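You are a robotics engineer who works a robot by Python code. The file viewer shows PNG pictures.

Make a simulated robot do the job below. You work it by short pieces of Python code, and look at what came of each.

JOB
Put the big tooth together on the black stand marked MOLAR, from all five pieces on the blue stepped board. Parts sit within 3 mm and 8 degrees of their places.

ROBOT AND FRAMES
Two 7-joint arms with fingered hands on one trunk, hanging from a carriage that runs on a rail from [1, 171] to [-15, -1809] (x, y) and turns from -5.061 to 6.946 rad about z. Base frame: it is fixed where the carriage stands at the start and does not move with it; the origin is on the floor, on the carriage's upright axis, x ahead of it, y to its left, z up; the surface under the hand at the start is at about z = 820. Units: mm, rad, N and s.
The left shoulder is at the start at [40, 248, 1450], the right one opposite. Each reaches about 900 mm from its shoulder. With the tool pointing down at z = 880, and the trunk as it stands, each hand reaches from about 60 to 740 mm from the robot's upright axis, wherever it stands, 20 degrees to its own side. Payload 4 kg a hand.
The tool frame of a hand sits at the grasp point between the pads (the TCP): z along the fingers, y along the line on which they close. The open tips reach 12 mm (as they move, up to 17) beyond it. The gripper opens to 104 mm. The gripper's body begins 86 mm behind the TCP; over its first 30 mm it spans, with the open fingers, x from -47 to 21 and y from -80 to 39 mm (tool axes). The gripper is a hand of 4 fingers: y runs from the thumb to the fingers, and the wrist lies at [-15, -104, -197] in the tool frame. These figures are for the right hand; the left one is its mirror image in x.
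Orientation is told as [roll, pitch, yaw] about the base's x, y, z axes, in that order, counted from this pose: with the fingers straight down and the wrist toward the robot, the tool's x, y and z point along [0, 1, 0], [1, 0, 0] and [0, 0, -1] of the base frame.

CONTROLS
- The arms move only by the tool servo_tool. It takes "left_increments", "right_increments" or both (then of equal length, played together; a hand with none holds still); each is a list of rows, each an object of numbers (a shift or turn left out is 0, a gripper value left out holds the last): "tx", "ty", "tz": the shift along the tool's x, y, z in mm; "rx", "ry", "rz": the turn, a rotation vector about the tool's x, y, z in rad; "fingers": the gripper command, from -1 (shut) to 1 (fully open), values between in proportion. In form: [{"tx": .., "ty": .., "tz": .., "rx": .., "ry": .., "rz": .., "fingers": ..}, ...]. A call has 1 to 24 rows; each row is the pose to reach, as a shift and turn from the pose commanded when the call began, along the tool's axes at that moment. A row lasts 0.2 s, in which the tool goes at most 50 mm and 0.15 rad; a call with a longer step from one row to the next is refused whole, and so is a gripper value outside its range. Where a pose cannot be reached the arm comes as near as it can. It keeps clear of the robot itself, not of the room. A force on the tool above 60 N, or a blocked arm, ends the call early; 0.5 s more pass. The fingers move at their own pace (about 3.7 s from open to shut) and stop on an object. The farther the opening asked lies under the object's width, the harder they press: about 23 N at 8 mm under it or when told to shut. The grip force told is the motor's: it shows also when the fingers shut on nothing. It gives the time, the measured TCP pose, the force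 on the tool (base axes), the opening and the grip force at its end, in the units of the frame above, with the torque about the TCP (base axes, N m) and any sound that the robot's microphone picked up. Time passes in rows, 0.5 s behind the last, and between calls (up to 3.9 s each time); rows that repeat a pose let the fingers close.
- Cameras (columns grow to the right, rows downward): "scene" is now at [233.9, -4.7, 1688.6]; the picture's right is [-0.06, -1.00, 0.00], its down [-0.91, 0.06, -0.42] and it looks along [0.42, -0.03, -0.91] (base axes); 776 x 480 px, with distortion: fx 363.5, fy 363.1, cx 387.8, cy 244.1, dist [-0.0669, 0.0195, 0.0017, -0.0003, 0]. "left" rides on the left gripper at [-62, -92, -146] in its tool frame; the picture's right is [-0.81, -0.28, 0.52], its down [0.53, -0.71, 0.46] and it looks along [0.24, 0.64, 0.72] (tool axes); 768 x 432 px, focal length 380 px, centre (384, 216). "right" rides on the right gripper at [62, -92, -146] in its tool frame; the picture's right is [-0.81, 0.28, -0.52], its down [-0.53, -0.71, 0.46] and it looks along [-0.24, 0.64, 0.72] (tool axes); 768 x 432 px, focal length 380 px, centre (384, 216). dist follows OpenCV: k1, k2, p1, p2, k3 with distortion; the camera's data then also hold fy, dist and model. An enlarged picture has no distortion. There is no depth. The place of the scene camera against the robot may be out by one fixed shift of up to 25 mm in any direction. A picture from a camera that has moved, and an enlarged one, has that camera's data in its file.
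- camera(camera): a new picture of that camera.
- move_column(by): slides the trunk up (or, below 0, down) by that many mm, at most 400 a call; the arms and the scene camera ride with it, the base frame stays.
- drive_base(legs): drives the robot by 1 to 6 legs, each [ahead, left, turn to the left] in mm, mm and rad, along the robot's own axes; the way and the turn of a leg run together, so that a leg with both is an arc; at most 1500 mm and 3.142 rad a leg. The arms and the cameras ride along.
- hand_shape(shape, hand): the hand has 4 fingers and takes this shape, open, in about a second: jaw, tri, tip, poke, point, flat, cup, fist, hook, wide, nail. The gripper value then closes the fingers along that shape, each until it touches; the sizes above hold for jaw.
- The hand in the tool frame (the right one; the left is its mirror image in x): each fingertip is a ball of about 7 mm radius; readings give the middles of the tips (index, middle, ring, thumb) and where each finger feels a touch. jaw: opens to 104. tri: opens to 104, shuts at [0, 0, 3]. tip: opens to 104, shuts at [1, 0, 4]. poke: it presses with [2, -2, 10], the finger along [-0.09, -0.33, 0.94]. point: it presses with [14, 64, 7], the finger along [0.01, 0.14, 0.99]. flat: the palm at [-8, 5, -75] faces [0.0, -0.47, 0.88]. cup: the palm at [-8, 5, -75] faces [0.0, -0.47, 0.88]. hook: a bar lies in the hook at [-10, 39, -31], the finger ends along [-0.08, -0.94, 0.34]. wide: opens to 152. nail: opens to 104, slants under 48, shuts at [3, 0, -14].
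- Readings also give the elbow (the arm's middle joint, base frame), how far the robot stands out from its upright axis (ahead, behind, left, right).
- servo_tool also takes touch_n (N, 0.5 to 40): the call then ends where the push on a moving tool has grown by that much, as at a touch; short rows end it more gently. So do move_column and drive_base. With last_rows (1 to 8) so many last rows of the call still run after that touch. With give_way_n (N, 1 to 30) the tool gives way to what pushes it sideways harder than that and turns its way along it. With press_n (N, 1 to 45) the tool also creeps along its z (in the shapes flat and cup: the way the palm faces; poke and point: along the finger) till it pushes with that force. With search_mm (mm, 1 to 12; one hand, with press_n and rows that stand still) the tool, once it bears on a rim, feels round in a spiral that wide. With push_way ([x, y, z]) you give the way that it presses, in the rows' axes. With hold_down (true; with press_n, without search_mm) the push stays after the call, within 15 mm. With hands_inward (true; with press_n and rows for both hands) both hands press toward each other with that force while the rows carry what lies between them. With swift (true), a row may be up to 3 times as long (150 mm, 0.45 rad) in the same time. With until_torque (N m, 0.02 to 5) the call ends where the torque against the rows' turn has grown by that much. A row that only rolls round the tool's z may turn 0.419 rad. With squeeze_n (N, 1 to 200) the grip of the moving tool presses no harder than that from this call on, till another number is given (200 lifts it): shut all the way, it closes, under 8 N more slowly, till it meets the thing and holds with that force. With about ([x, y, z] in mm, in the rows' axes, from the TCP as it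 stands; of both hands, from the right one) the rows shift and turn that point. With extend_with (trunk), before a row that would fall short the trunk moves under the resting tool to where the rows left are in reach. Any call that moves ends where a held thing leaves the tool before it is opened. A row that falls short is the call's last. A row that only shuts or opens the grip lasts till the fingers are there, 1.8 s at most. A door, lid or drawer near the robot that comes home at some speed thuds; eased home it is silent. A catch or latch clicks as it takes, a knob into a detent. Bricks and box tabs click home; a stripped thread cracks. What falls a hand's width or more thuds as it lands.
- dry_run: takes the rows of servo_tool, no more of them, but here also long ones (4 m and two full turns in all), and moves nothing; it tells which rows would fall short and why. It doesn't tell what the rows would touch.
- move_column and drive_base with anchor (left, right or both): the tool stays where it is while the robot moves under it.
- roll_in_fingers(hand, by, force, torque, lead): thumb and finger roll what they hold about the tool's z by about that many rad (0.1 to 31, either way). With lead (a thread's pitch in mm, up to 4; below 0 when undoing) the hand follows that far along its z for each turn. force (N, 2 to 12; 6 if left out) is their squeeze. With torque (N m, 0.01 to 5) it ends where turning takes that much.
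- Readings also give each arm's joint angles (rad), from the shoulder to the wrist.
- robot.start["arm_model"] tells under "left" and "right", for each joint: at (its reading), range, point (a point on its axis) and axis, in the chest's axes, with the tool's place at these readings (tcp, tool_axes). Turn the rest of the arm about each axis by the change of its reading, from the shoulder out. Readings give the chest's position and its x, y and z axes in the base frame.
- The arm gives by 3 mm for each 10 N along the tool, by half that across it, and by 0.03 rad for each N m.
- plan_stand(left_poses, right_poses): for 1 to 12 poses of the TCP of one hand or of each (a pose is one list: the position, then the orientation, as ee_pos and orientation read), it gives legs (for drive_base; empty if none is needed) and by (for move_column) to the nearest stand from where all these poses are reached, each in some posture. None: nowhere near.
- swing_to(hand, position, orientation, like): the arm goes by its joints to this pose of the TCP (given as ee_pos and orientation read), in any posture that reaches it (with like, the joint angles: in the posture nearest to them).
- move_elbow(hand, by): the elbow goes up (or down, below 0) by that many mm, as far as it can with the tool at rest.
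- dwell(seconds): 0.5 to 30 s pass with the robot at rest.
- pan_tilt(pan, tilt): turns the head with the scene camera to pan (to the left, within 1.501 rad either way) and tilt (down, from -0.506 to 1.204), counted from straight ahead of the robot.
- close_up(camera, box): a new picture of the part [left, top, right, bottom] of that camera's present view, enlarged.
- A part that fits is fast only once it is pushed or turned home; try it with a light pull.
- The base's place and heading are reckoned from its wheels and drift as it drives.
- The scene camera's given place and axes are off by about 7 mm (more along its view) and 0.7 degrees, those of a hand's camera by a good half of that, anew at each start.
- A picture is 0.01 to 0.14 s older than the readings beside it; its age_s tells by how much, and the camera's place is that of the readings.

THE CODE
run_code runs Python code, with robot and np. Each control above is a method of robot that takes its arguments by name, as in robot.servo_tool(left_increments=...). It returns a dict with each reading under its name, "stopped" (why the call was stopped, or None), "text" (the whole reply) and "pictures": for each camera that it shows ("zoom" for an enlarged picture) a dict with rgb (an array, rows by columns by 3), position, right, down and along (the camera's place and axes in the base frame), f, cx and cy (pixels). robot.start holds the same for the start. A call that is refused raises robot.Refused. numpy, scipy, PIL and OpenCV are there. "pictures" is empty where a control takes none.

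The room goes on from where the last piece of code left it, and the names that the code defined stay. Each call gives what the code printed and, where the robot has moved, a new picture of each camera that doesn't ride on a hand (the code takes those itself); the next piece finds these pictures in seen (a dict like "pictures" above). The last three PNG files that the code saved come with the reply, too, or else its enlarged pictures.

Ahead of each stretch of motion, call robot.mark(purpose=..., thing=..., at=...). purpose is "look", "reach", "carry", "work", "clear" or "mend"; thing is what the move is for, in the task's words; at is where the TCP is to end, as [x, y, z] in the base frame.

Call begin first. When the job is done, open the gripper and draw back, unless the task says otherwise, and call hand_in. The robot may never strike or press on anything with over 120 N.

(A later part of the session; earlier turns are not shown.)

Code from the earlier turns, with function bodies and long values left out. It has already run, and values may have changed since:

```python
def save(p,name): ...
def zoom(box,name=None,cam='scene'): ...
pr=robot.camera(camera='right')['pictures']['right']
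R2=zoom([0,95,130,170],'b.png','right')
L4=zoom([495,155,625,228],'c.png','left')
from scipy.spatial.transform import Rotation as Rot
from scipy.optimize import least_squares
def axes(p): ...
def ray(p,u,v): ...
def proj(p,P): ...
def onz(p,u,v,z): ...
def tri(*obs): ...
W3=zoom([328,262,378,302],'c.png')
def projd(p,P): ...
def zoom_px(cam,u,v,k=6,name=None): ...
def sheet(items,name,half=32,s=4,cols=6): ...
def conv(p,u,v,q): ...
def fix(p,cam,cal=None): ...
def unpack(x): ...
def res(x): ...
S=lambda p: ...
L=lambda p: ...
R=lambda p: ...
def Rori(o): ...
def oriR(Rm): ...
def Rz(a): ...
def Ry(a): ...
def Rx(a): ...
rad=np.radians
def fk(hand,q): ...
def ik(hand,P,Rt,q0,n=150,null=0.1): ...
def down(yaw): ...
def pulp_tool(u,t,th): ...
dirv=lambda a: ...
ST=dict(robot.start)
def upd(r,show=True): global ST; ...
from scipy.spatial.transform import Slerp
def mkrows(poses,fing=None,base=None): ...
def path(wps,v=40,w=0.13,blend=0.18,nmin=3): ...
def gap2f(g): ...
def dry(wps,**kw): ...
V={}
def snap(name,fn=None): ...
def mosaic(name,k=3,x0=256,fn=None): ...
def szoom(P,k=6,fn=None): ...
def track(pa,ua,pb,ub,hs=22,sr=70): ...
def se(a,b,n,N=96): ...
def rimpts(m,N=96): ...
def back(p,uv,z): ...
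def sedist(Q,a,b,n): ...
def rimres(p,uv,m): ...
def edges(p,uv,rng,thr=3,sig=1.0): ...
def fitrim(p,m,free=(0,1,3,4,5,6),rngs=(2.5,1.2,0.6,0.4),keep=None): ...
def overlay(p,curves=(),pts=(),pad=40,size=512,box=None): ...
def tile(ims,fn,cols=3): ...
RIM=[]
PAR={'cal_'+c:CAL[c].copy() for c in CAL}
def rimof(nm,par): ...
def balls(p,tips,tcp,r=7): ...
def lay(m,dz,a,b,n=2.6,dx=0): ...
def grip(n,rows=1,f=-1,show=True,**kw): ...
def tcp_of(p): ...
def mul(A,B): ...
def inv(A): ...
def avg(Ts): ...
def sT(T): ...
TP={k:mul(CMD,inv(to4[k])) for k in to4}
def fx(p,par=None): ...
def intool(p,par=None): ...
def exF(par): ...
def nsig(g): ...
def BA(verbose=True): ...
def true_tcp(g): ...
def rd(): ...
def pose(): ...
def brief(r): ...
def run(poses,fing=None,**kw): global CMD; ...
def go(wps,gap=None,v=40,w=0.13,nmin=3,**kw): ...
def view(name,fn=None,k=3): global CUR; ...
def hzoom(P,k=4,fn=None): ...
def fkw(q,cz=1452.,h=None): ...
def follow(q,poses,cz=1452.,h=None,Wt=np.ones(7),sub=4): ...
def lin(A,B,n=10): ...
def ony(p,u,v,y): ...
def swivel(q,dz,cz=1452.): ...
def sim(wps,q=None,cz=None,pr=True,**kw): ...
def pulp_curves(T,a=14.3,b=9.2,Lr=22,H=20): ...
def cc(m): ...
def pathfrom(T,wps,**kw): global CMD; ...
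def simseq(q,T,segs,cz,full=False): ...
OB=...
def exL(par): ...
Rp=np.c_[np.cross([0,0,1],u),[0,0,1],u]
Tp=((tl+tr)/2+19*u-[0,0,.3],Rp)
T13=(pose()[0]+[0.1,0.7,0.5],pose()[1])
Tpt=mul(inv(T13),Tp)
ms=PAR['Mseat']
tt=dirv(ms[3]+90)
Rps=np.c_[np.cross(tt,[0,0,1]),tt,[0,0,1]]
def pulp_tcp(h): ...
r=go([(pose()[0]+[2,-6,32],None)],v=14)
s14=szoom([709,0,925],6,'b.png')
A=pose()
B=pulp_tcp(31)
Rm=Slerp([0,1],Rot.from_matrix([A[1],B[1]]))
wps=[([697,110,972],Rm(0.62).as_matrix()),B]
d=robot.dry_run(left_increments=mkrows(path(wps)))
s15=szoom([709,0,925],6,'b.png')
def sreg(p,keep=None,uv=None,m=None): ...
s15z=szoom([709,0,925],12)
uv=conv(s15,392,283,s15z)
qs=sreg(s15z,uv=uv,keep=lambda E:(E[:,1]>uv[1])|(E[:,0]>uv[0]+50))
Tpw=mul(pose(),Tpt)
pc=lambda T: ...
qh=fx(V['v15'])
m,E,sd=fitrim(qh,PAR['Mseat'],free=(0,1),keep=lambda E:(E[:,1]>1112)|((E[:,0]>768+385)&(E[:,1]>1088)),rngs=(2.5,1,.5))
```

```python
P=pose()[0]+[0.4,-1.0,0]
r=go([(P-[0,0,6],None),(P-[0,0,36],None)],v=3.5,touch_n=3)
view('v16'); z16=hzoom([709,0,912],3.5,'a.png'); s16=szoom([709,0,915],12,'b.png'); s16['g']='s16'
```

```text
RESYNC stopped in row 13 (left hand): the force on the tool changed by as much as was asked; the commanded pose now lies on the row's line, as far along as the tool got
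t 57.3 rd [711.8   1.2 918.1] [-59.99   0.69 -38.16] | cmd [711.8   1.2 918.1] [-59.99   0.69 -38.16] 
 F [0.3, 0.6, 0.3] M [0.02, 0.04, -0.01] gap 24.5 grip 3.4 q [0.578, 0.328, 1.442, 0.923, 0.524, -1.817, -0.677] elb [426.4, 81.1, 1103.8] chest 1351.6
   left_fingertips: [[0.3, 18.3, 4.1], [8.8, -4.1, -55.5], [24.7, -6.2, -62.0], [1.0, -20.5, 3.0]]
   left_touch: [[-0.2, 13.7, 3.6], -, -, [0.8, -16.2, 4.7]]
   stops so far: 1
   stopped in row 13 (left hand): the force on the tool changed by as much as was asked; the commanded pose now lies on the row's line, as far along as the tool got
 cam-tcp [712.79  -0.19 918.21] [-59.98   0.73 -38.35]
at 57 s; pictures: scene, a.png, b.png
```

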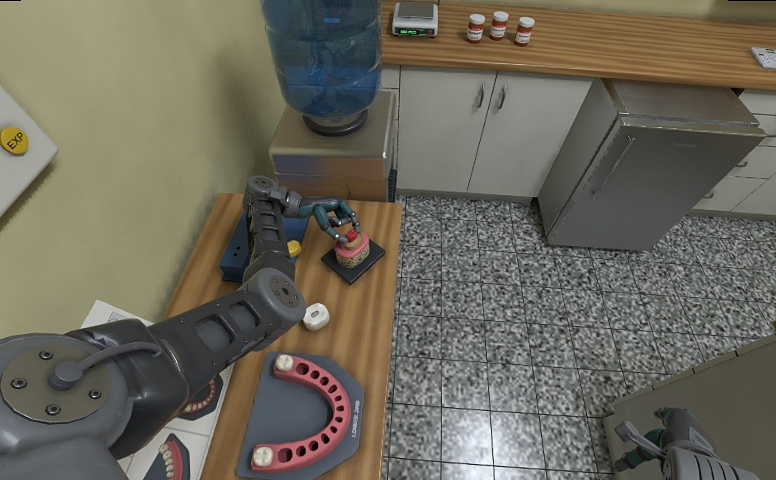

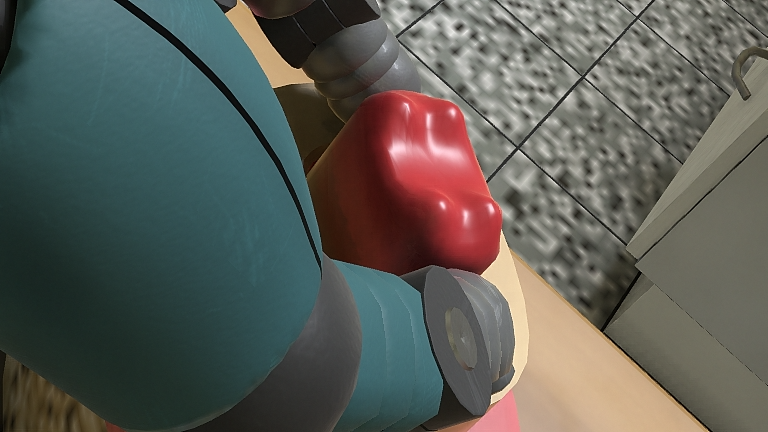

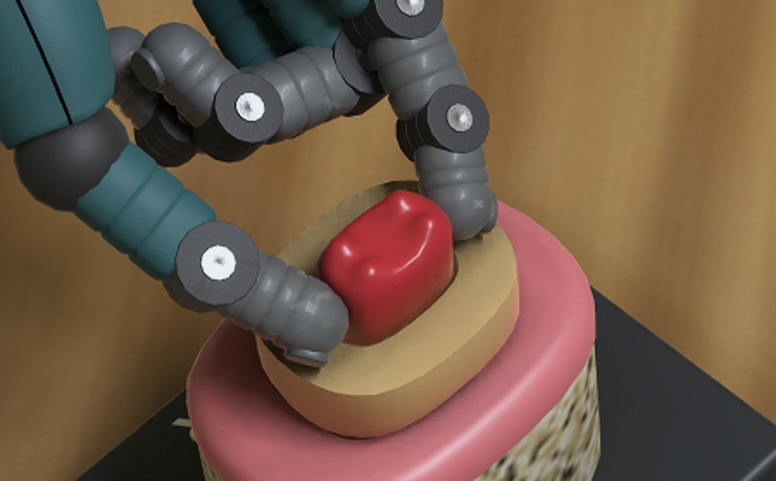

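```python
CMD=avg([rd(),tcp_of(V['v16'])])
robot.mark(purpose='clear',thing='red pulp piece',at=[716,12,955])
r=run([(pose()[0]+[0,0,0.8],pose()[1])]*2,gap2f(42))
s17=szoom([709,0,915],12,'a.png'); s17['g']='s17'
uv=conv(s15,392,283,s17); qs=sreg(s17,uv=uv,keep=lambda E:(E[:,1]>uv[1]-30)&(E[:,0]>uv[0]-70))
view('v17'); z17=hzoom([709,0,912],3.5,'c.png')
tile([overlay(qs,pc((PAR['Mseat'][:3]+[0,0,-9.7],Rps))[:2]+[rimpts(PAR['Mseat'])],size=760,pad=15)],'b.png')
```

```text
t 58.5 rd [711.1   0.8 918.4] [-60.1    0.63 -38.39] | cmd [712.29   0.51 918.96] [-59.99   0.71 -38.25] 
 F [-0.7, -0.2, 0.1] M [0.01, 0.01, 0.02] gap 41.6 grip 0.0 q [0.579, 0.321, 1.442, 0.935, 0.524, -1.82, -0.675] elb [427.5, 79.7, 1103.2] chest 1351.6
   left_fingertips: [[-0.3, 27.5, 3.9], [9.5, -4.8, -48.1], [24.8, -7.0, -55.7], [0.6, -28.8, 3.9]]
   stops so far: 1
sreg [4.53 1.32 0.   0.46] 32 0.075
 cam-tcp [710.99  -0.51 919.42] [-59.96   0.7  -38.47]
at 59 s; pictures: scene, a.png, c.png, b.png
```

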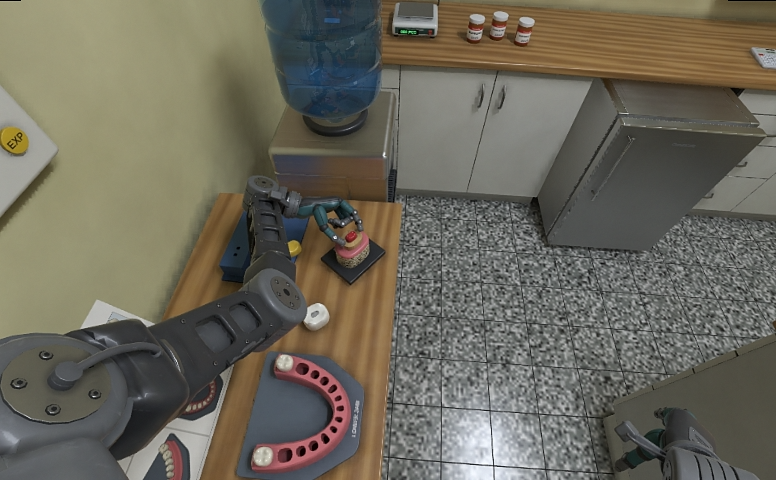

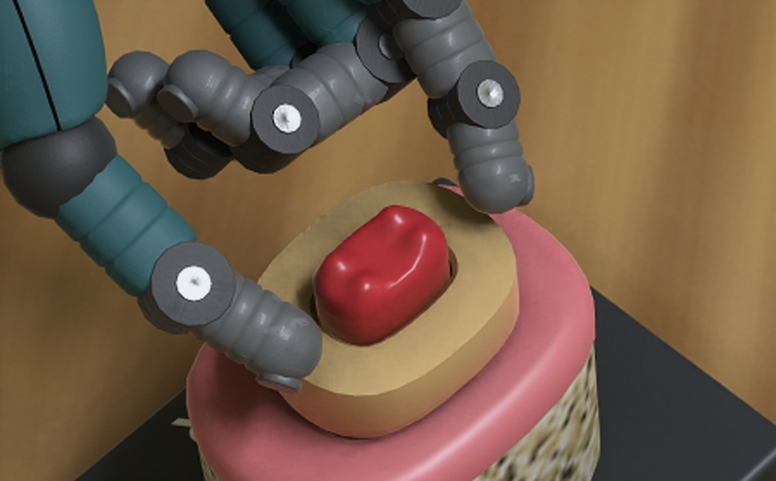

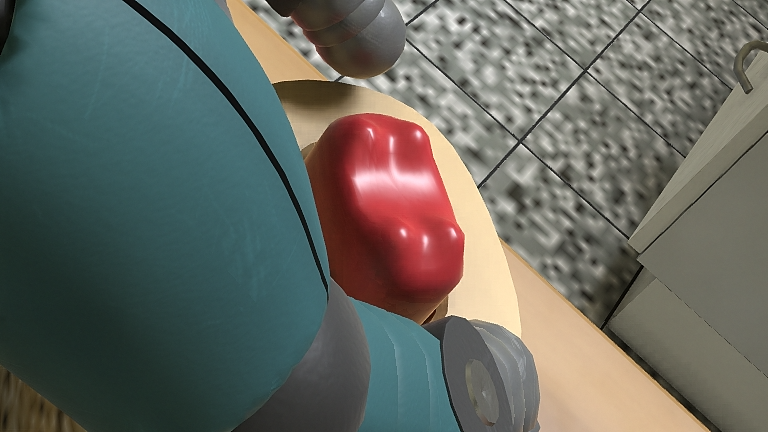

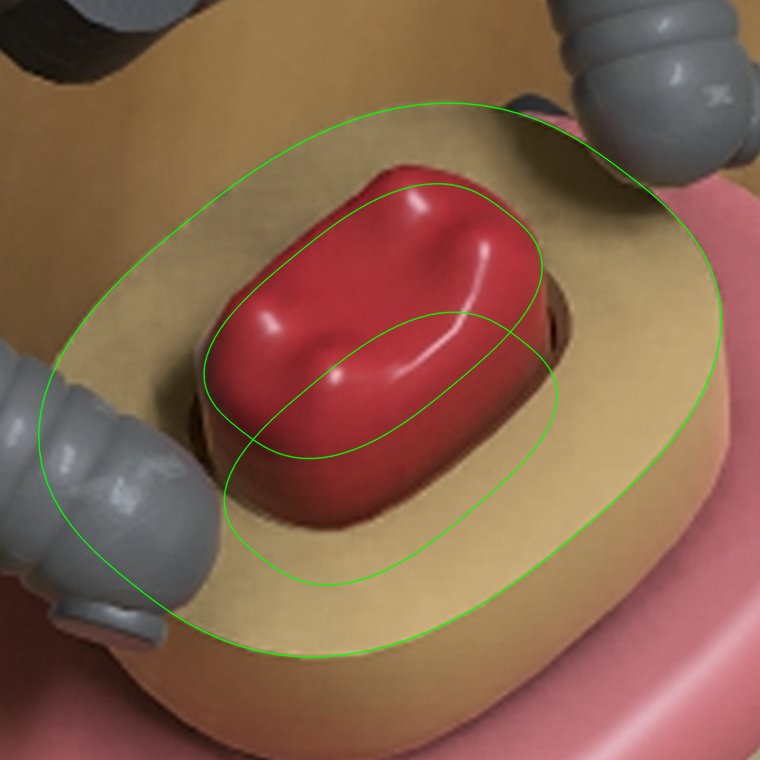

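```python
from scipy.spatial import ConvexHull
def stack(pz,sh,N=48):
    "pz: x,y,z,yaw; sh: n then (dz,a,b) rings"
    Rm=Rz(rad(pz[3])); return [(se(a,b,sh[0],N)+[0,0,dz])@Rm.T+pz[:3] for dz,a,b in np.reshape(sh[1:],(-1,3))]
def hull_of(p,cs):
    uv=proj(p,np.concatenate(cs)); h=ConvexHull(uv); return uv[h.vertices],h.equations
def resample(c,N=100):
    c=np.r_[c,c[:1]]; s=np.r_[0,np.cumsum(np.linalg.norm(np.diff(c,axis=0),axis=1))]; t=np.linspace(0,s[-1],N,endpoint=False); return np.c_[np.interp(t,s,c[:,0]),np.interp(t,s,c[:,1])]
def feat(p,kind):
    I=p['rgb'].astype(np.float32)+8; r,g,b=I[...,0],I[...,1],I[...,2]
    if kind=='yellow': F=np.clip((g-b)/(g+b),0.22,0.6)*500
    elif kind=='white': F=np.clip((r-b)/(r+b),0.2,0.42)*600
    else: return p
    q=dict(p); q['rgb']=np.dstack([F,np.log(g)*40,0*F]); return q
def fitsil(views,pz,sh,kind,freep=(0,1,3),frees=None,rngs=(3,1.5,.8,.5),keeps=None):
    pz=np.array(pz,float); sh=np.array(sh,float); sh0=sh.copy(); freep=list(freep); frees=[] if frees is None else list(frees); fs=[feat(p,kind) for p in views]
    for k,rg in enumerate(rngs):
        Es=[];sc=[]
        for i,p in enumerate(fs):
            s=p['f']/((pz[:3]-p['position'])@p['along']); E,ok=edges(p,resample(hull_of(p,stack(pz,sh))[0]),max(1.5,rg*s))
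            if keeps and keeps[i]: ok&=keeps[i](E)
            Es.append(E[ok]); sc.append(s)
        def un(x):
            a=pz.copy(); b=sh.copy(); a[freep]=x[:len(freep)]; b[frees]=x[len(freep):]; return a,b
        def f(x):
            a,b=un(x); cs=stack(a,b); r=[]
            for p,E,s in zip(views,Es,sc):
                eq=hull_of(p,cs)[1]; r.append((E@eq[:,:2].T+eq[:,2]).max(1)/s)
            return np.concatenate(r+[(b-sh0)*0.05])
        so=least_squares(f,np.r_[pz[freep],sh[frees]],loss='cauchy',f_scale=max(.25,rg/4),diff_step=1e-5); pz,sh=un(so.x)
    print('fit',pz,sh,'mad',np.median(abs(so.fun)).round(3)); return pz,sh,Es
vs=[fx(p) for p in (L4,R2,V['v2'],V['v3'],V['v4'],V['v6'])]
c=tri((vs[0],386,217),(vs[1],360,208),(vs[3],835+768,239))[0]; print(c)
DP,DS,Es=fitsil(vs,[c[0],c[1],825.8,-52],[2.6,0,22,17,10,22,17,16,20,15.5,19,17,13],'yellow',frees=[0,2,3,5,6,7,8,9,10,11,12])
tile([overlay(p,stack(DP,DS),[E],pad=15) for p,E in zip(vs,Es)],'a.png')
vs=[fx(p) for p in (W3,V['v1'],V['v2'],V['v3'],V['v6'],pr)]
c,e=tri((vs[0],371,221),(vs[1],1422+768,1066),(vs[4],1419+768,842)); print('crown hole',c,e)
CP,CS,Es=fitsil(vs,[c[0],c[1],821.7,-48],[2.6,0,27,22,10,29,24,20,28,23,27,24,19],'white',frees=[0,2,3,4,5,6,7,8,9,10,11,12])
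tile([overlay(p,stack(CP,CS),[E],pad=15) for p,E in zip(vs,Es)],'b.png')
```

```text
[713.32 159.1  836.57]
fit [715.61 159.55 825.8  -49.95] [ 2.76  0.   22.28 18.5  10.   22.57 18.53 18.12 16.6  16.35 21.85 13.77 12.56] mad 0.136
crown hole [531.03  62.46 854.18] [0.42 0.28 0.69]
code16:13: RuntimeWarning: divide by zero encountered in power
  t=np.arange(N)*2*np.pi/N; c,s=np.cos(t),np.sin(t); r=(abs(c)**n+abs(s)**n)**(-1/n); return np.c_[a*r*c,b*r*s,0*t]
code16:13: RuntimeWarning: invalid value encountered in multiply
  t=np.arange(N)*2*np.pi/N; c,s=np.cos(t),np.sin(t); r=(abs(c)**n+abs(s)**n)**(-1/n); return np.c_[a*r*c,b*r*s,0*t]
code45:5: RuntimeWarning: invalid value encountered in matmul
  Rm=Rz(rad(pz[3])); return [(se(a,b,sh[0],N)+[0,0,dz])@Rm.T+pz[:3] for dz,a,b in np.reshape(sh[1:],(-1,3))]
Traceback (most recent call last):
  File "code45", line 39, in <module>
    CP,CS,Es=fitsil(vs,[c[0],c[1],821.7,-48],[2.6,0,27,22,10,29,24,20,28,23,27,24,19],'white',frees=[0,2,3,4,5,6,7,8,9,10,11,12])
             ~~~~~~^^^^^^^^^^^^^^^^^^^^^^^^^^^^^^^^^^^^^^^^^^^^^^^^^^^^^^^^^^^^^^^^^^^^^^^^^^^^^^^^^^^^^^^^^^^^^^^^^^^^^^^^^^^^^^
  File "code45", line 31, in fitsil
    so=least_squares(f,np.r_[pz[freep],sh[frees]],loss='cauchy',f_scale=max(.25,rg/4),diff_step=1e-5); pz,sh=un(so.x)
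  File "code45", line 29, in f
    eq=hull_of(p,cs)[1]; r.append((E@eq[:,:2].T+eq[:,2]).max(1)/s)
       ~~~~~~~^^^^^^
  File "code45", line 7, in hull_of
    uv=proj(p,np.concatenate(cs)); h=ConvexHull(uv); return uv[h.vertices],h.equations
                                     ~~~~~~~~~~^^^^
ValueError: Points cannot contain NaN
at 59 s; pictures: a.png
```

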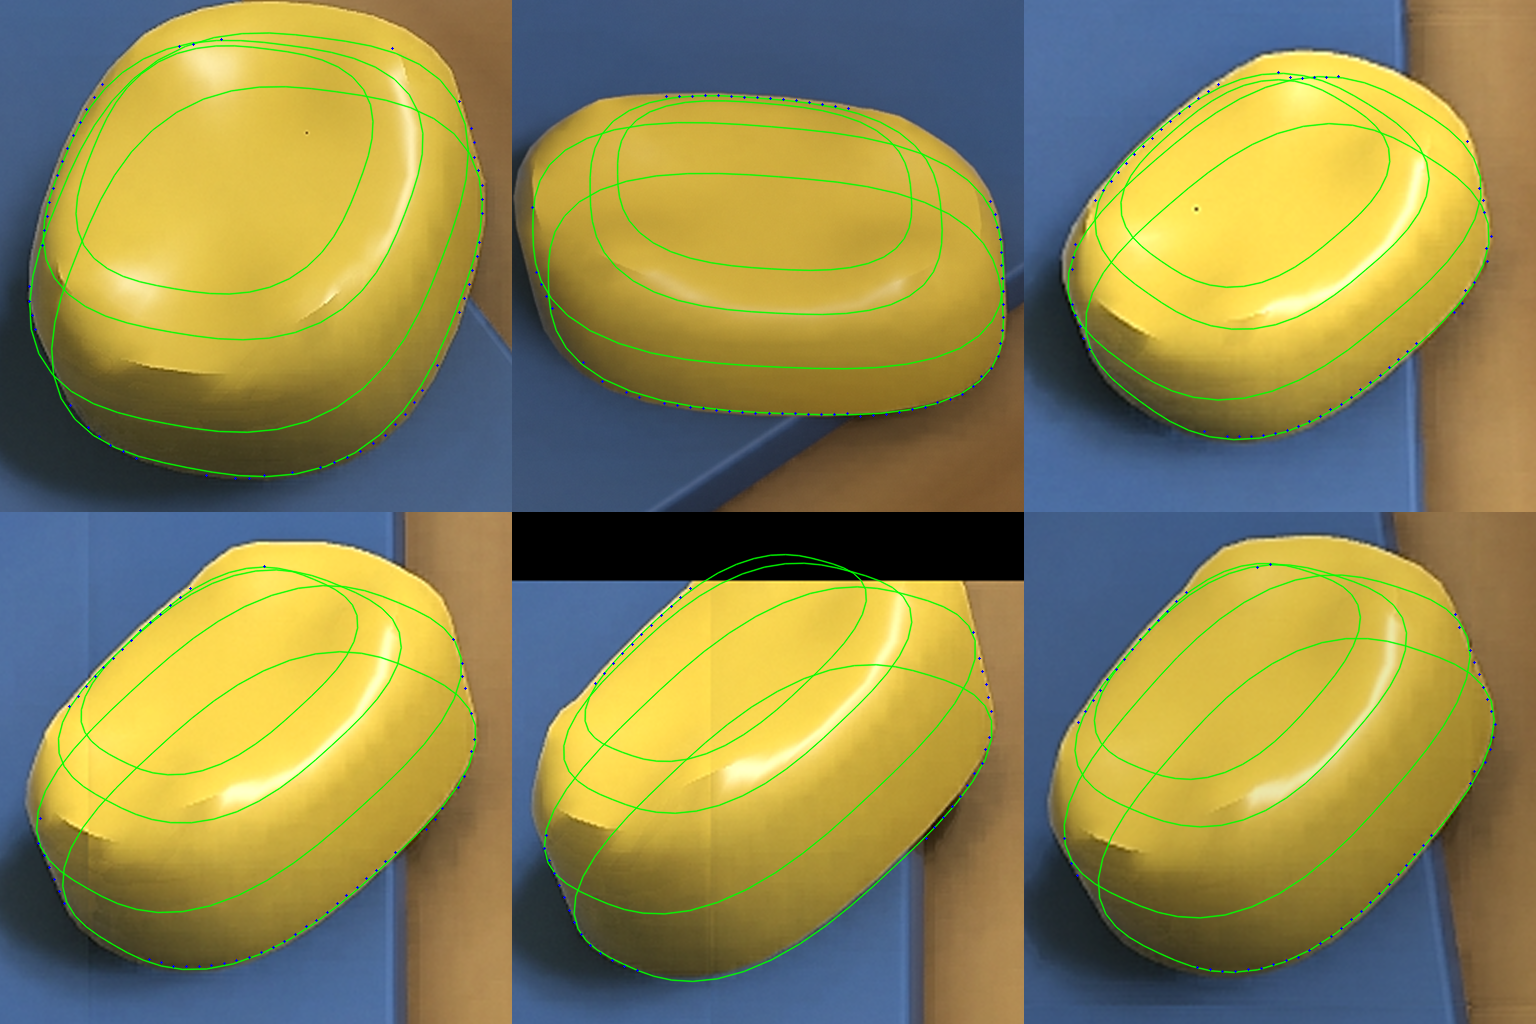

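```python
def fitsil(views,pz,sh,kind,freep=(0,1,3),frees=None,rngs=(4,2.5,1.5,.8),keeps=None):
    pz=np.array(pz,float); sh=np.array(sh,float); sh0=sh.copy(); freep=list(freep); frees=[] if frees is None else list(frees); fs=[feat(p,kind) for p in views]
    wt=np.full(len(sh),0.15); wt[0]=3
    for k,rg in enumerate(rngs):
        Es=[];sc=[]
        for i,p in enumerate(fs):
            s=p['f']/((pz[:3]-p['position'])@p['along']); E,ok=edges(p,resample(hull_of(p,stack(pz,sh))[0]),max(1.5,rg*s),thr=6)
            if keeps and keeps[i]: ok&=keeps[i](E)
            Es.append(E[ok]); sc.append(s)
        def un(x):
            a=pz.copy(); b=sh.copy(); a[freep]+=x[:len(freep)]; b[frees]+=x[len(freep):]; b[0]=np.clip(b[0],2,5); return a,b
        def f(x):
            a,b=un(x); cs=stack(a,b); r=[]
            for p,E,s in zip(views,Es,sc):
                eq=hull_of(p,cs)[1]; r.append((E@eq[:,:2].T+eq[:,2]).max(1)/s)
            return np.concatenate(r+[(b-sh0)*wt])
        so=least_squares(f,np.zeros(len(freep)+len(frees)),loss='soft_l1',f_scale=max(.25,rg/4)); pz,sh=un(so.x)
    print('fit',pz,sh,'mad',np.median(abs(so.fun)).round(3)); return pz,sh,Es
vs=[fx(p) for p in (L4,R2,V['v2'],V['v3'],V['v4'],V['v6'])]
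DP,DS,Es=fitsil(vs,[716,160,825.8,-50],[2.6,0,23,18,10,23.5,18.5,16,22.5,17.5,20,20,15],'yellow',frees=[0,2,3,5,6,8,9,10,11,12])
tile([overlay(p,stack(DP,DS),[E],pad=15) for p,E in zip(vs,Es)],'a.png')
vs=[fx(p) for p in (W3,V['v1'],V['v2'],V['v3'],V['v6'],pr)]
for p in (vs[0],vs[1],vs[4]):
    m,E,sd=fitrim(p,[531,62.5,854.2,-48,11.5,7.5,2.8],rngs=(1,.5,.3)); print(m,len(E),sd)
CP,CS,Es=fitsil(vs,[531,62.5,821.7,-48],[2.6,0,27,22,12,29,24,22,29,24,32,25,20],'white',frees=[0,2,3,5,6,8,9,10,11,12])
tile([overlay(p,stack(CP,CS),[E],pad=15) for p,E in zip(vs,Es)],'b.png')
```

```text
fit [715.33 159.3  825.8  -49.22] [ 2.78  0.   22.08 18.13 10.   22.6  18.65 16.   22.31 16.49 18.94 20.26 16.11] mad 0.212
[531.03  62.64 854.2  -49.18  10.36   6.95   2.84] 77 0.05943608265992063
[531.11  62.73 854.2  -49.14  10.38   6.94   2.83] 74 0.043846019568467655
[531.14  62.25 854.2  -46.91  10.67   7.13   2.49] 47 0.07728574160219102
fit [530.96  62.6  821.7  -49.75] [ 2.59  0.   28.14 23.61 12.   29.72 25.53 22.   29.05 25.46 28.82 28.62 24.48] mad 0.125
at 59 s; pictures: a.png, b.png
```

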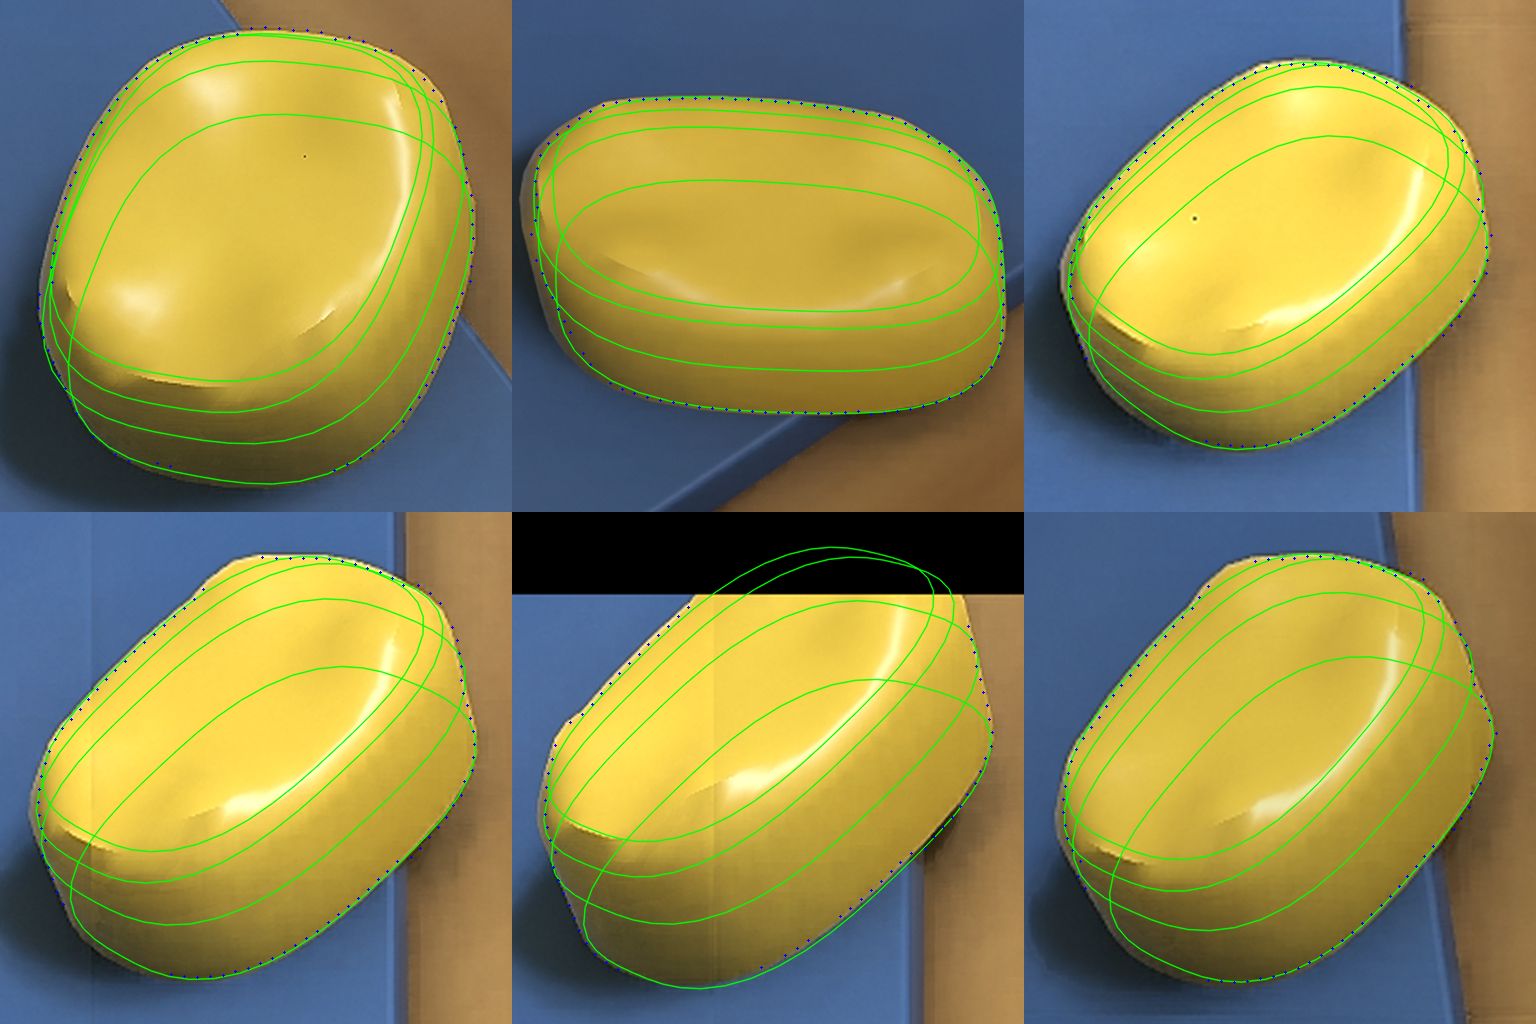

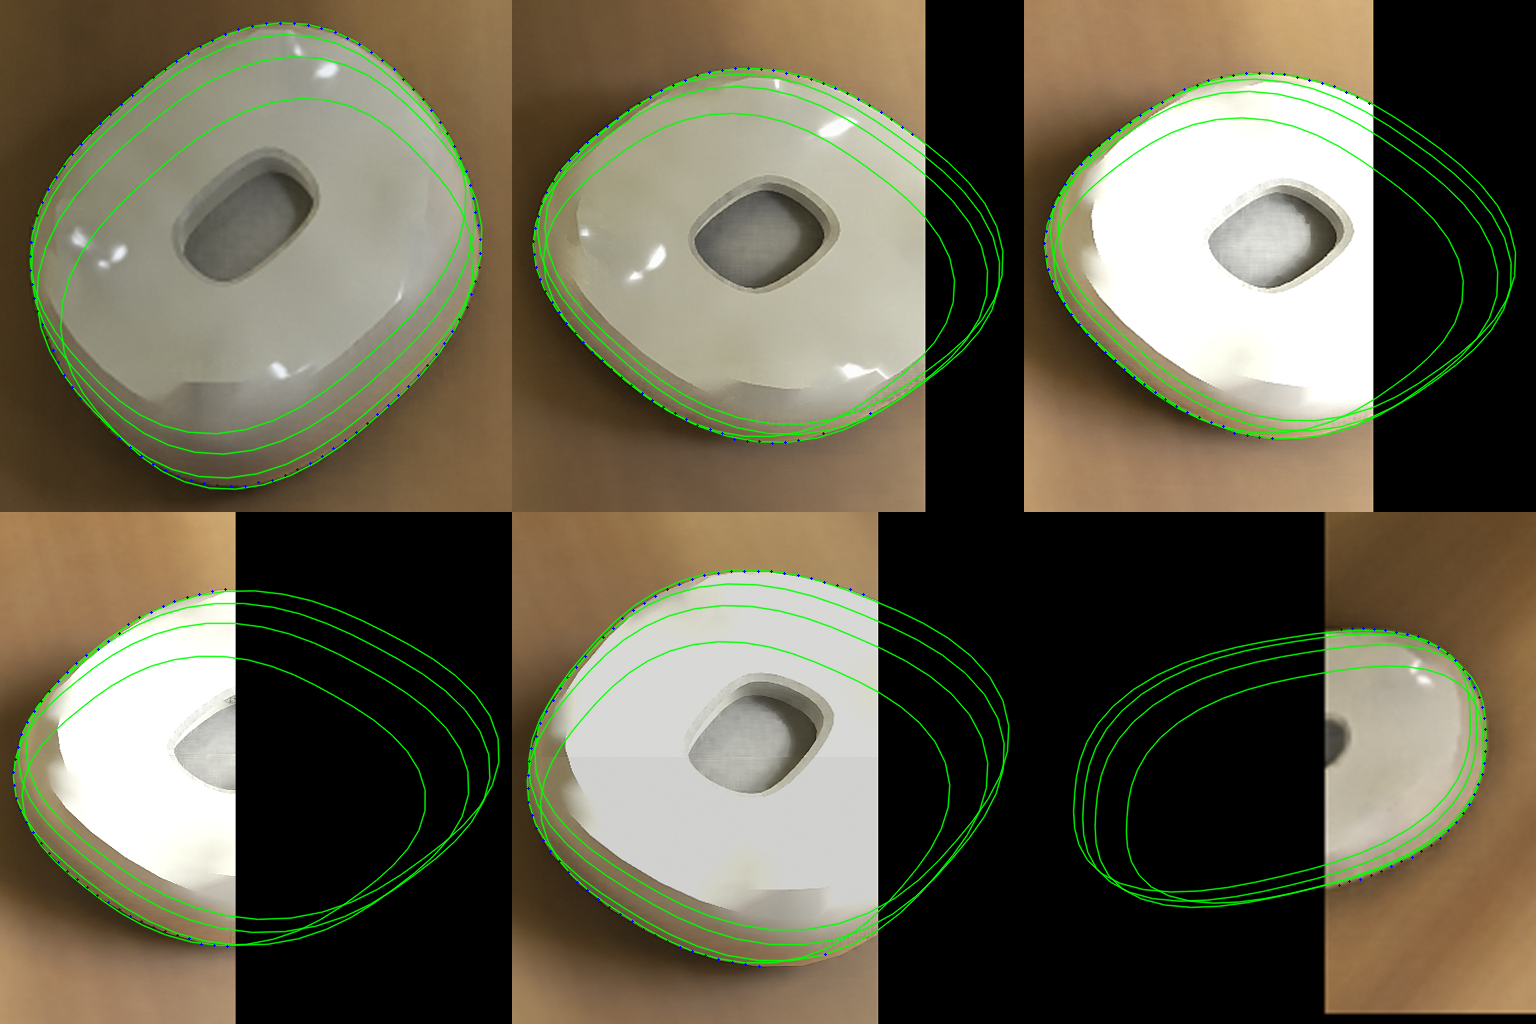

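```python
A=pose(); Rd=down(-49.2); Rm=Slerp([0,1],Rot.from_matrix([A[1],Rd]))
wps=[(A[0]+[3,5,28],Rm(0.06).as_matrix()),([715,100,935],Rm(0.7).as_matrix()),([715.3,159.8,885],Rd)]
simseq(ST['left_joint angles'],pose(),[('dent',wps),('d2',[([715,158,840],None)]),('st',[([715,158,900],None),([709,0,950],down(-38.6))]),('crown',[([531,63,900],down(-50)),([531,63,842],None)]),('st',[([531,63,900],None),([709,0,950],down(-38.6))]),('fill',[([655,219,900],down(10)),([655,219,835],None)]),('st',[([655,219,900],None),([709,0,960],down(51.4))])],1351.5)
d=robot.dry_run(left_increments=mkrows(path(wps))); print(d['text'][:60])
if 'every row' in d['text']:
    robot.mark(purpose='reach',thing='yellow dentine cap',at=[715.3,159.8,840])
    r=go(wps)
    if not r['stopped']: r=upd(robot.hand_shape(shape='tri',hand='left'),False); brief(r)
view('v18','a.png'); s18=szoom([709,0,915],12,'b.png'); s18['g']='s18'
```

```text
dent     n=11 maxy=115 minz=1047 minq2=0.17 mg=0.14 [ 0.24  0.17  1.26  1.53  0.43 -1.54 -1.22] [ 334.  115. 1047.] wr [ 659.  249. 1082.] e=0.0
d2       n=4 maxy=116 minz=1046 minq2=0.16 mg=0.48 [ 0.23  0.16  1.27  1.41  0.44 -1.43 -1.28] [ 331.  116. 1046.] wr [ 658.  247. 1037.] e=0.0
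st       n=8 maxy=115 minz=1046 minq2=-0.10 mg=0.30 [ 0.39 -0.1   1.01  1.8   0.08 -1.48 -0.83] [ 301.   14. 1057.] wr [ 637.   77. 1147.] e=0.0
crown    n=9 maxy=48 minz=1040 minq2=-0.43 mg=-0.03 [-0.   -0.43  1.15  2.04  0.43 -1.4  -1.22] [ 139.   48. 1045.] wr [ 475.  153. 1039.] e=0.0
st       n=9 maxy=47 minz=1040 minq2=-0.43 mg=-0.03 [ 0.39 -0.1   1.01  1.8   0.08 -1.48 -0.83] [ 301.   15. 1057.] wr [ 637.   77. 1147.] e=0.0
fill     n=11 maxy=33 minz=1041 minq2=-0.21 mg=0.20 [ 0.28 -0.2   1.44  1.8  -0.03 -1.04 -0.46] [ 248.   33. 1041.] wr [ 550.  216. 1032.] e=0.0
st       n=10 maxy=31 minz=1042 minq2=-0.43 mg=-0.03 [ 0.83 -0.42  1.2   1.67 -1.34 -1.15  0.77] [ 283. -122. 1151.] wr [ 632.  -72. 1157.] e=0.0
every row is in reach
left fingertips at the last pose, as n
t 61.2 rd [717.1 159.6 886. ] [ -0.06  -0.11 -49.45] | cmd [715.3 159.8 885. ] [  0.   -0.  -49.2] 
 F [0.0, 0.0, 0.2] M [-0.04, 0.02, 0.01] gap 42.3 grip 0.1 q [0.229, 0.173, 1.253, 1.527, 0.447, -1.541, -1.213] elb [333.3, 119.0, 1044.6] chest 1351.3
   left_fingertips: [[-0.3, 27.5, 3.9], [9.1, -4.1, -47.2], [24.5, -6.8, -55.1], [0.6, -28.8, 3.9]]
   stops so far: 1
t 62.1 rd [716.8 159.6 885.9] [ -0.06  -0.11 -49.45] | cmd [715.3 159.8 885. ] [  0.   -0.  -49.2] 
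 F [0.3, -0.1, 0.2] M [0.01, 0.0, -0.01] gap 97.0 grip 0.1 q [0.227, 0.173, 1.253, 1.527, 0.447, -1.541, -1.211] elb [333.3, 119.0, 1044.6] chest 1351.3
   left_fingertips: [[-8.4, 54.9, 4.0], [8.7, 54.5, 5.3], [24.5, -6.8, -55.1], [-0.1, -57.8, 0.9]]
   stops so far: 1
 cam-tcp [716.   160.06 884.78] [  0.04  -0.09 -49.52]
at 68 s; pictures: scene, a.png, b.png
```

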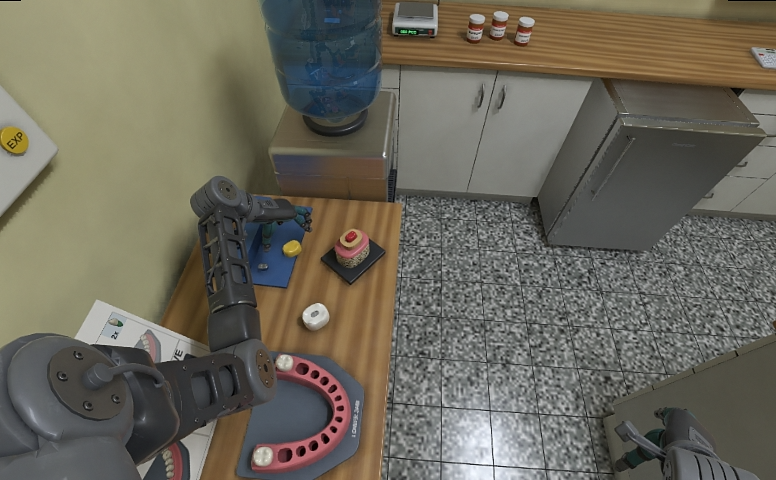

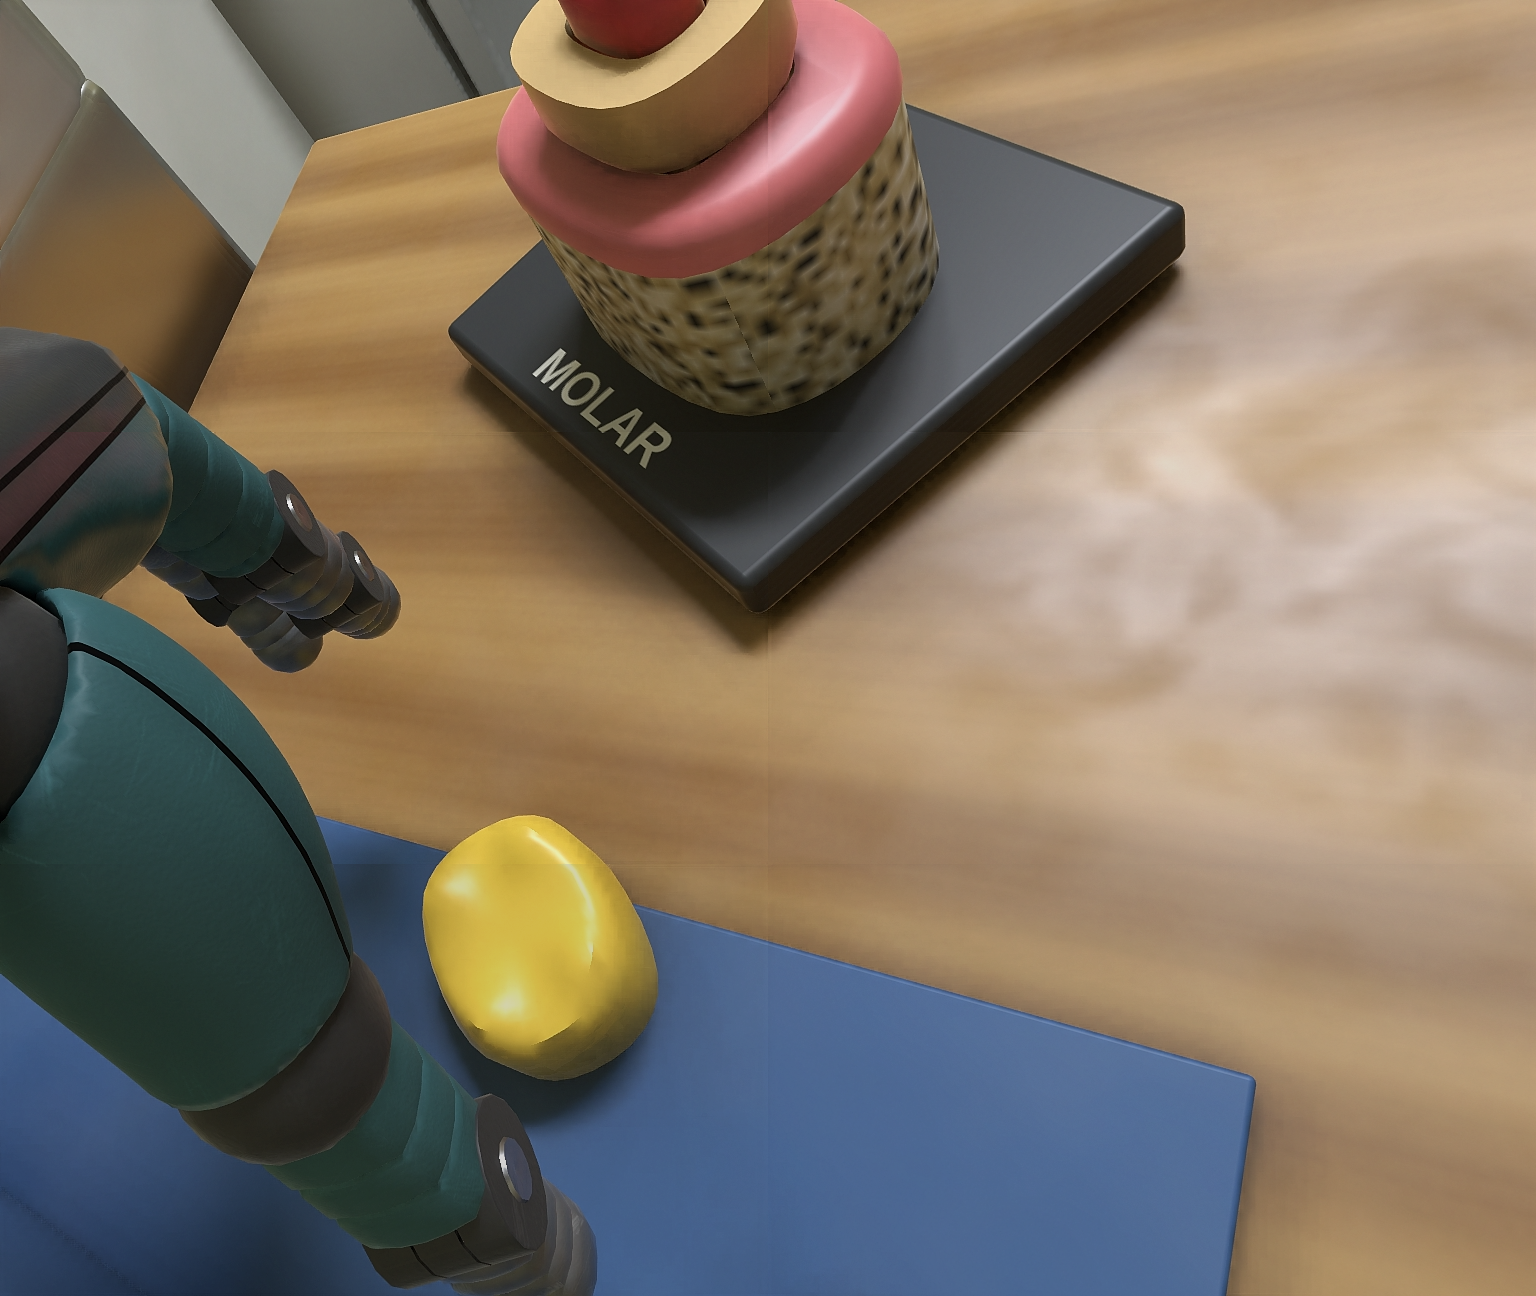

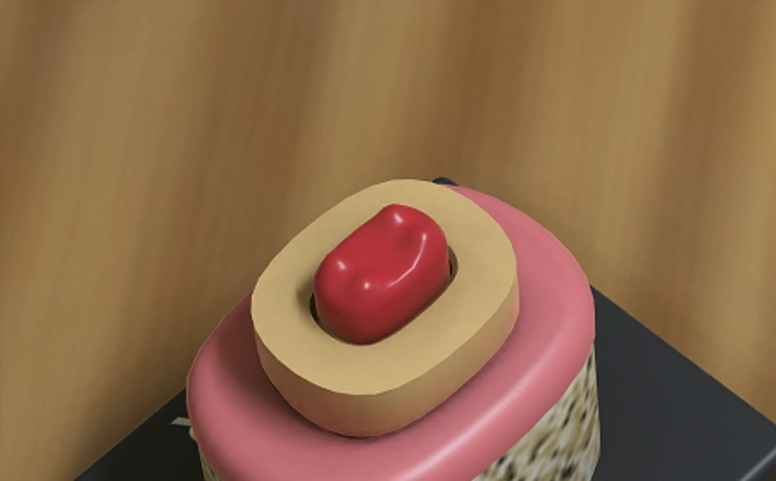

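```python
TP['v18']=avg([pose(),rd(),tcp_of(V['v18'])])
for n,(u,v),s in [('B2',(1255,1076),.3),('K1',(752,590),1),('K3',(1184,205),1),('TC',(315,141),1),('K2',(449,331),1)]: OB.append((n,'left',V['v18'],u+768,v,s))
m,E,sd=fitrim(fx(V['v18']),PAR['Mseat'],free=(0,1),rngs=(2,1,.5)); print(m,len(E),sd); RIM.append(('seat','left',V['v18'],E))
BA(False); print(PAR['n_v18'])
def feat(p,kind):
    I=p['rgb'].astype(np.float32)+8; r,g,b=I[...,0],I[...,1],I[...,2]
    if kind=='yellow': F=np.clip((g-b)/(g+b),-0.3,0.45)*300; Lw=120
    elif kind=='white': F=np.clip((r-b)/(r+b),0.2,0.42)*600; Lw=40
    else: return p
    q=dict(p); q['rgb']=np.dstack([F,np.log(r if kind=='yellow' else g)*Lw,0*F]); return q
vs=[fx(p) for p in (L4,R2,V['v2'],V['v3'],V['v6'],V['v18'])]
DP[2]=PAR['XB2'][2]
DP,DS,Es=fitsil(vs,DP,[2.6,0,23,18.5,10,23.5,19,16,23,18,20,20,15],'yellow',frees=[0,2,3,5,6,8,9,10,11,12],rngs=(2,1.2,.8))
tile([overlay(p,stack(DP,DS),[E],pad=15) for p,E in zip(vs,Es)],'a.png')
DP1,_,_=fitsil(vs[-1:],DP,DS,'yellow',rngs=(1.2,.8))
T=true_tcp('v18'); print(sT(T),'cap base in tool',T[1].T@(DP[:3]-T[0]),T[1].T@(DP1[:3]-T[0]))
```

```text
[707.92   0.75 907.17 -38.53  26.9   22.05   2.59] 49 0.1179600780444013
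cost 104.78364960793431 1701
Mroot [515.11 215.62 878.66  27.58  26.89  22.04   2.6 ] [0.42 0.4  0.72]
Mseat [709.02  -0.35 907.33 -38.33  26.89  22.03   2.6 ] [0.53 0.49 0.76]
Mstand [709.6   -0.79 887.56 -38.14  10.83  15.28   2.77  13.47] [0.54 0.47 0.76]
XB2 [606.71 151.93 825.59] [0.42 0.35 0.78]
XH1 [684.07 282.47 869.97] [0.51 0.44 0.69]
XK1 [692.22  80.79 832.84] [0.67 0.48 1.  ]
XT1 [627.6  255.93 869.81] [0.47 0.4  0.7 ]
cal_left [-0.41  0.68  0.41] [-0.3  -0.21  0.13]
pre [ 0.2  -0.11] 0.021894691736672384
[-0.28 -0.34  0.16  0.   -0.   -0.  ]
fit [715.   159.76 825.59 -48.09] [ 2.65  0.   22.6  18.2  10.   23.1  18.47 16.   22.87 18.39 18.83 21.36 16.91] mad 0.124
fit [715.19 159.74 825.59 -48.11] [ 2.65  0.   22.6  18.2  10.   23.1  18.47 16.   22.87 18.39 18.83 21.36 16.91] mad 0.118
[716.57 159.22 885.62] [ -0.01  -0.2  -49.42] cap base in tool [-0.83 -1.64 60.02] [-0.7  -1.5  60.02]
at 68 s; pictures: a.png
```

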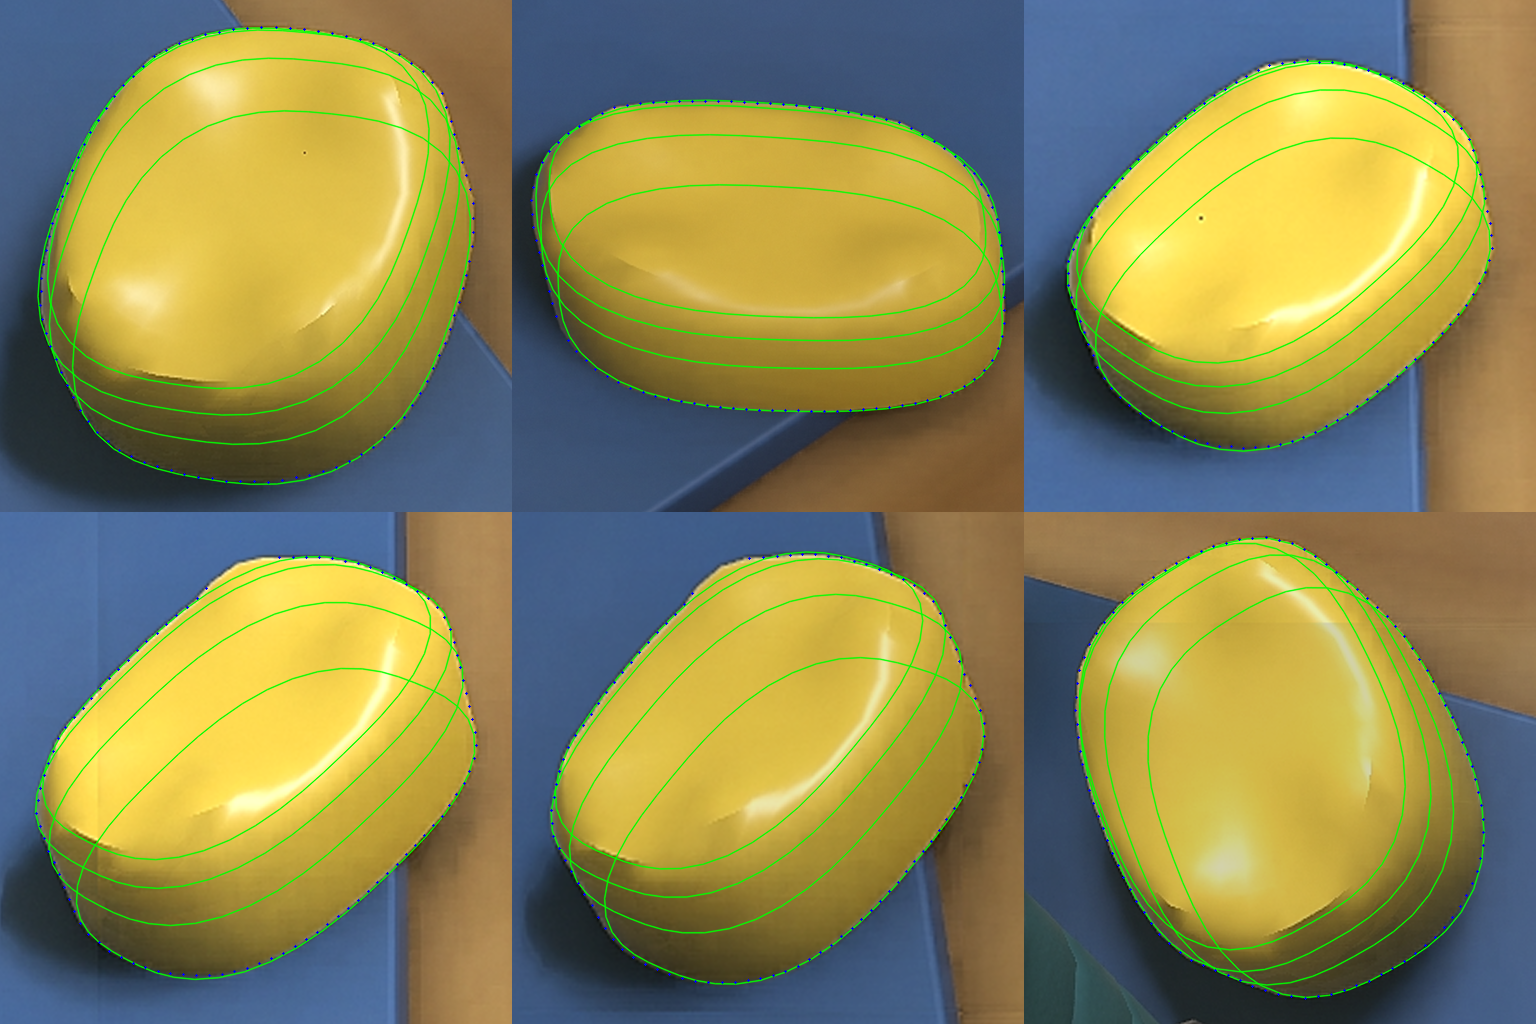

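```python
T18=true_tcp('v18'); Tc=(np.array([715.1,159.75,DP[2]]),down(-48.1)); Tgoal=mul(Tc,(-np.array([0.3,-0.9,14.5]),np.eye(3)))
def corr(g,Tgoal): return mul(pose(),mul(inv(true_tcp(g)),Tgoal))
Tg=corr('v18',Tgoal); print(sT(Tg))
r=go([Tg],v=11,gap=62)
if not r['stopped'] and np.linalg.norm(r['left_ft_force'])<4: r=run([pose()]*2,-1,squeeze_n=10)
view('v19'); z19=hzoom([715,160,836],3,'a.png')
```

```text
[714.11 159.58 839.47] [  0.02   0.2  -47.88]
t 71.4 rd [715.6 159.8 840.4] [ -0.11  -0.06 -48.41] | cmd [714.11 159.58 839.47] [  0.02   0.2  -47.88] 
 F [-0.6, -1.3, 1.8] M [0.01, 0.05, -0.01] gap 63.1 grip 0.0 q [0.225, 0.159, 1.274, 1.417, 0.445, -1.429, -1.269] elb [329.3, 117.1, 1044.0] chest 1351.5
   left_fingertips: [[-7.9, 38.5, 4.5], [9.2, 37.4, 4.2], [24.5, -6.8, -55.1], [0.2, -37.4, 3.0]]
   left_touch: [-, -, -, [-4.2, -42.7, 12.5]]
   stops so far: 1
t 73.3 rd [715.5 159.9 840.4] [ -0.11  -0.06 -48.41] | cmd [714.11 159.58 839.47] [  0.02   0.2  -47.88] 
 F [0.8, -0.5, 1.6] M [-0.01, 0.06, 0.02] gap 41.3 grip 9.8 q [0.225, 0.159, 1.274, 1.417, 0.445, -1.429, -1.269] elb [329.3, 117.1, 1044.0] chest 1351.4
   left_mean force: [-0.51, -0.2, 2.03]
   left_fingertips: [[-9.1, 26.4, 3.9], [9.3, 27.7, 3.3], [25.0, -8.5, -62.3], [0.2, -30.7, 3.5]]
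   left_touch: [[-9.0, 20.8, 3.8], [9.1, 21.8, 2.3], -, [-0.2, -26.4, 3.5]]
   stops so far: 1
 cam-tcp [715.78 159.9  839.15] [  0.04   0.12 -48.49]
at 73 s; pictures: scene, a.png
```

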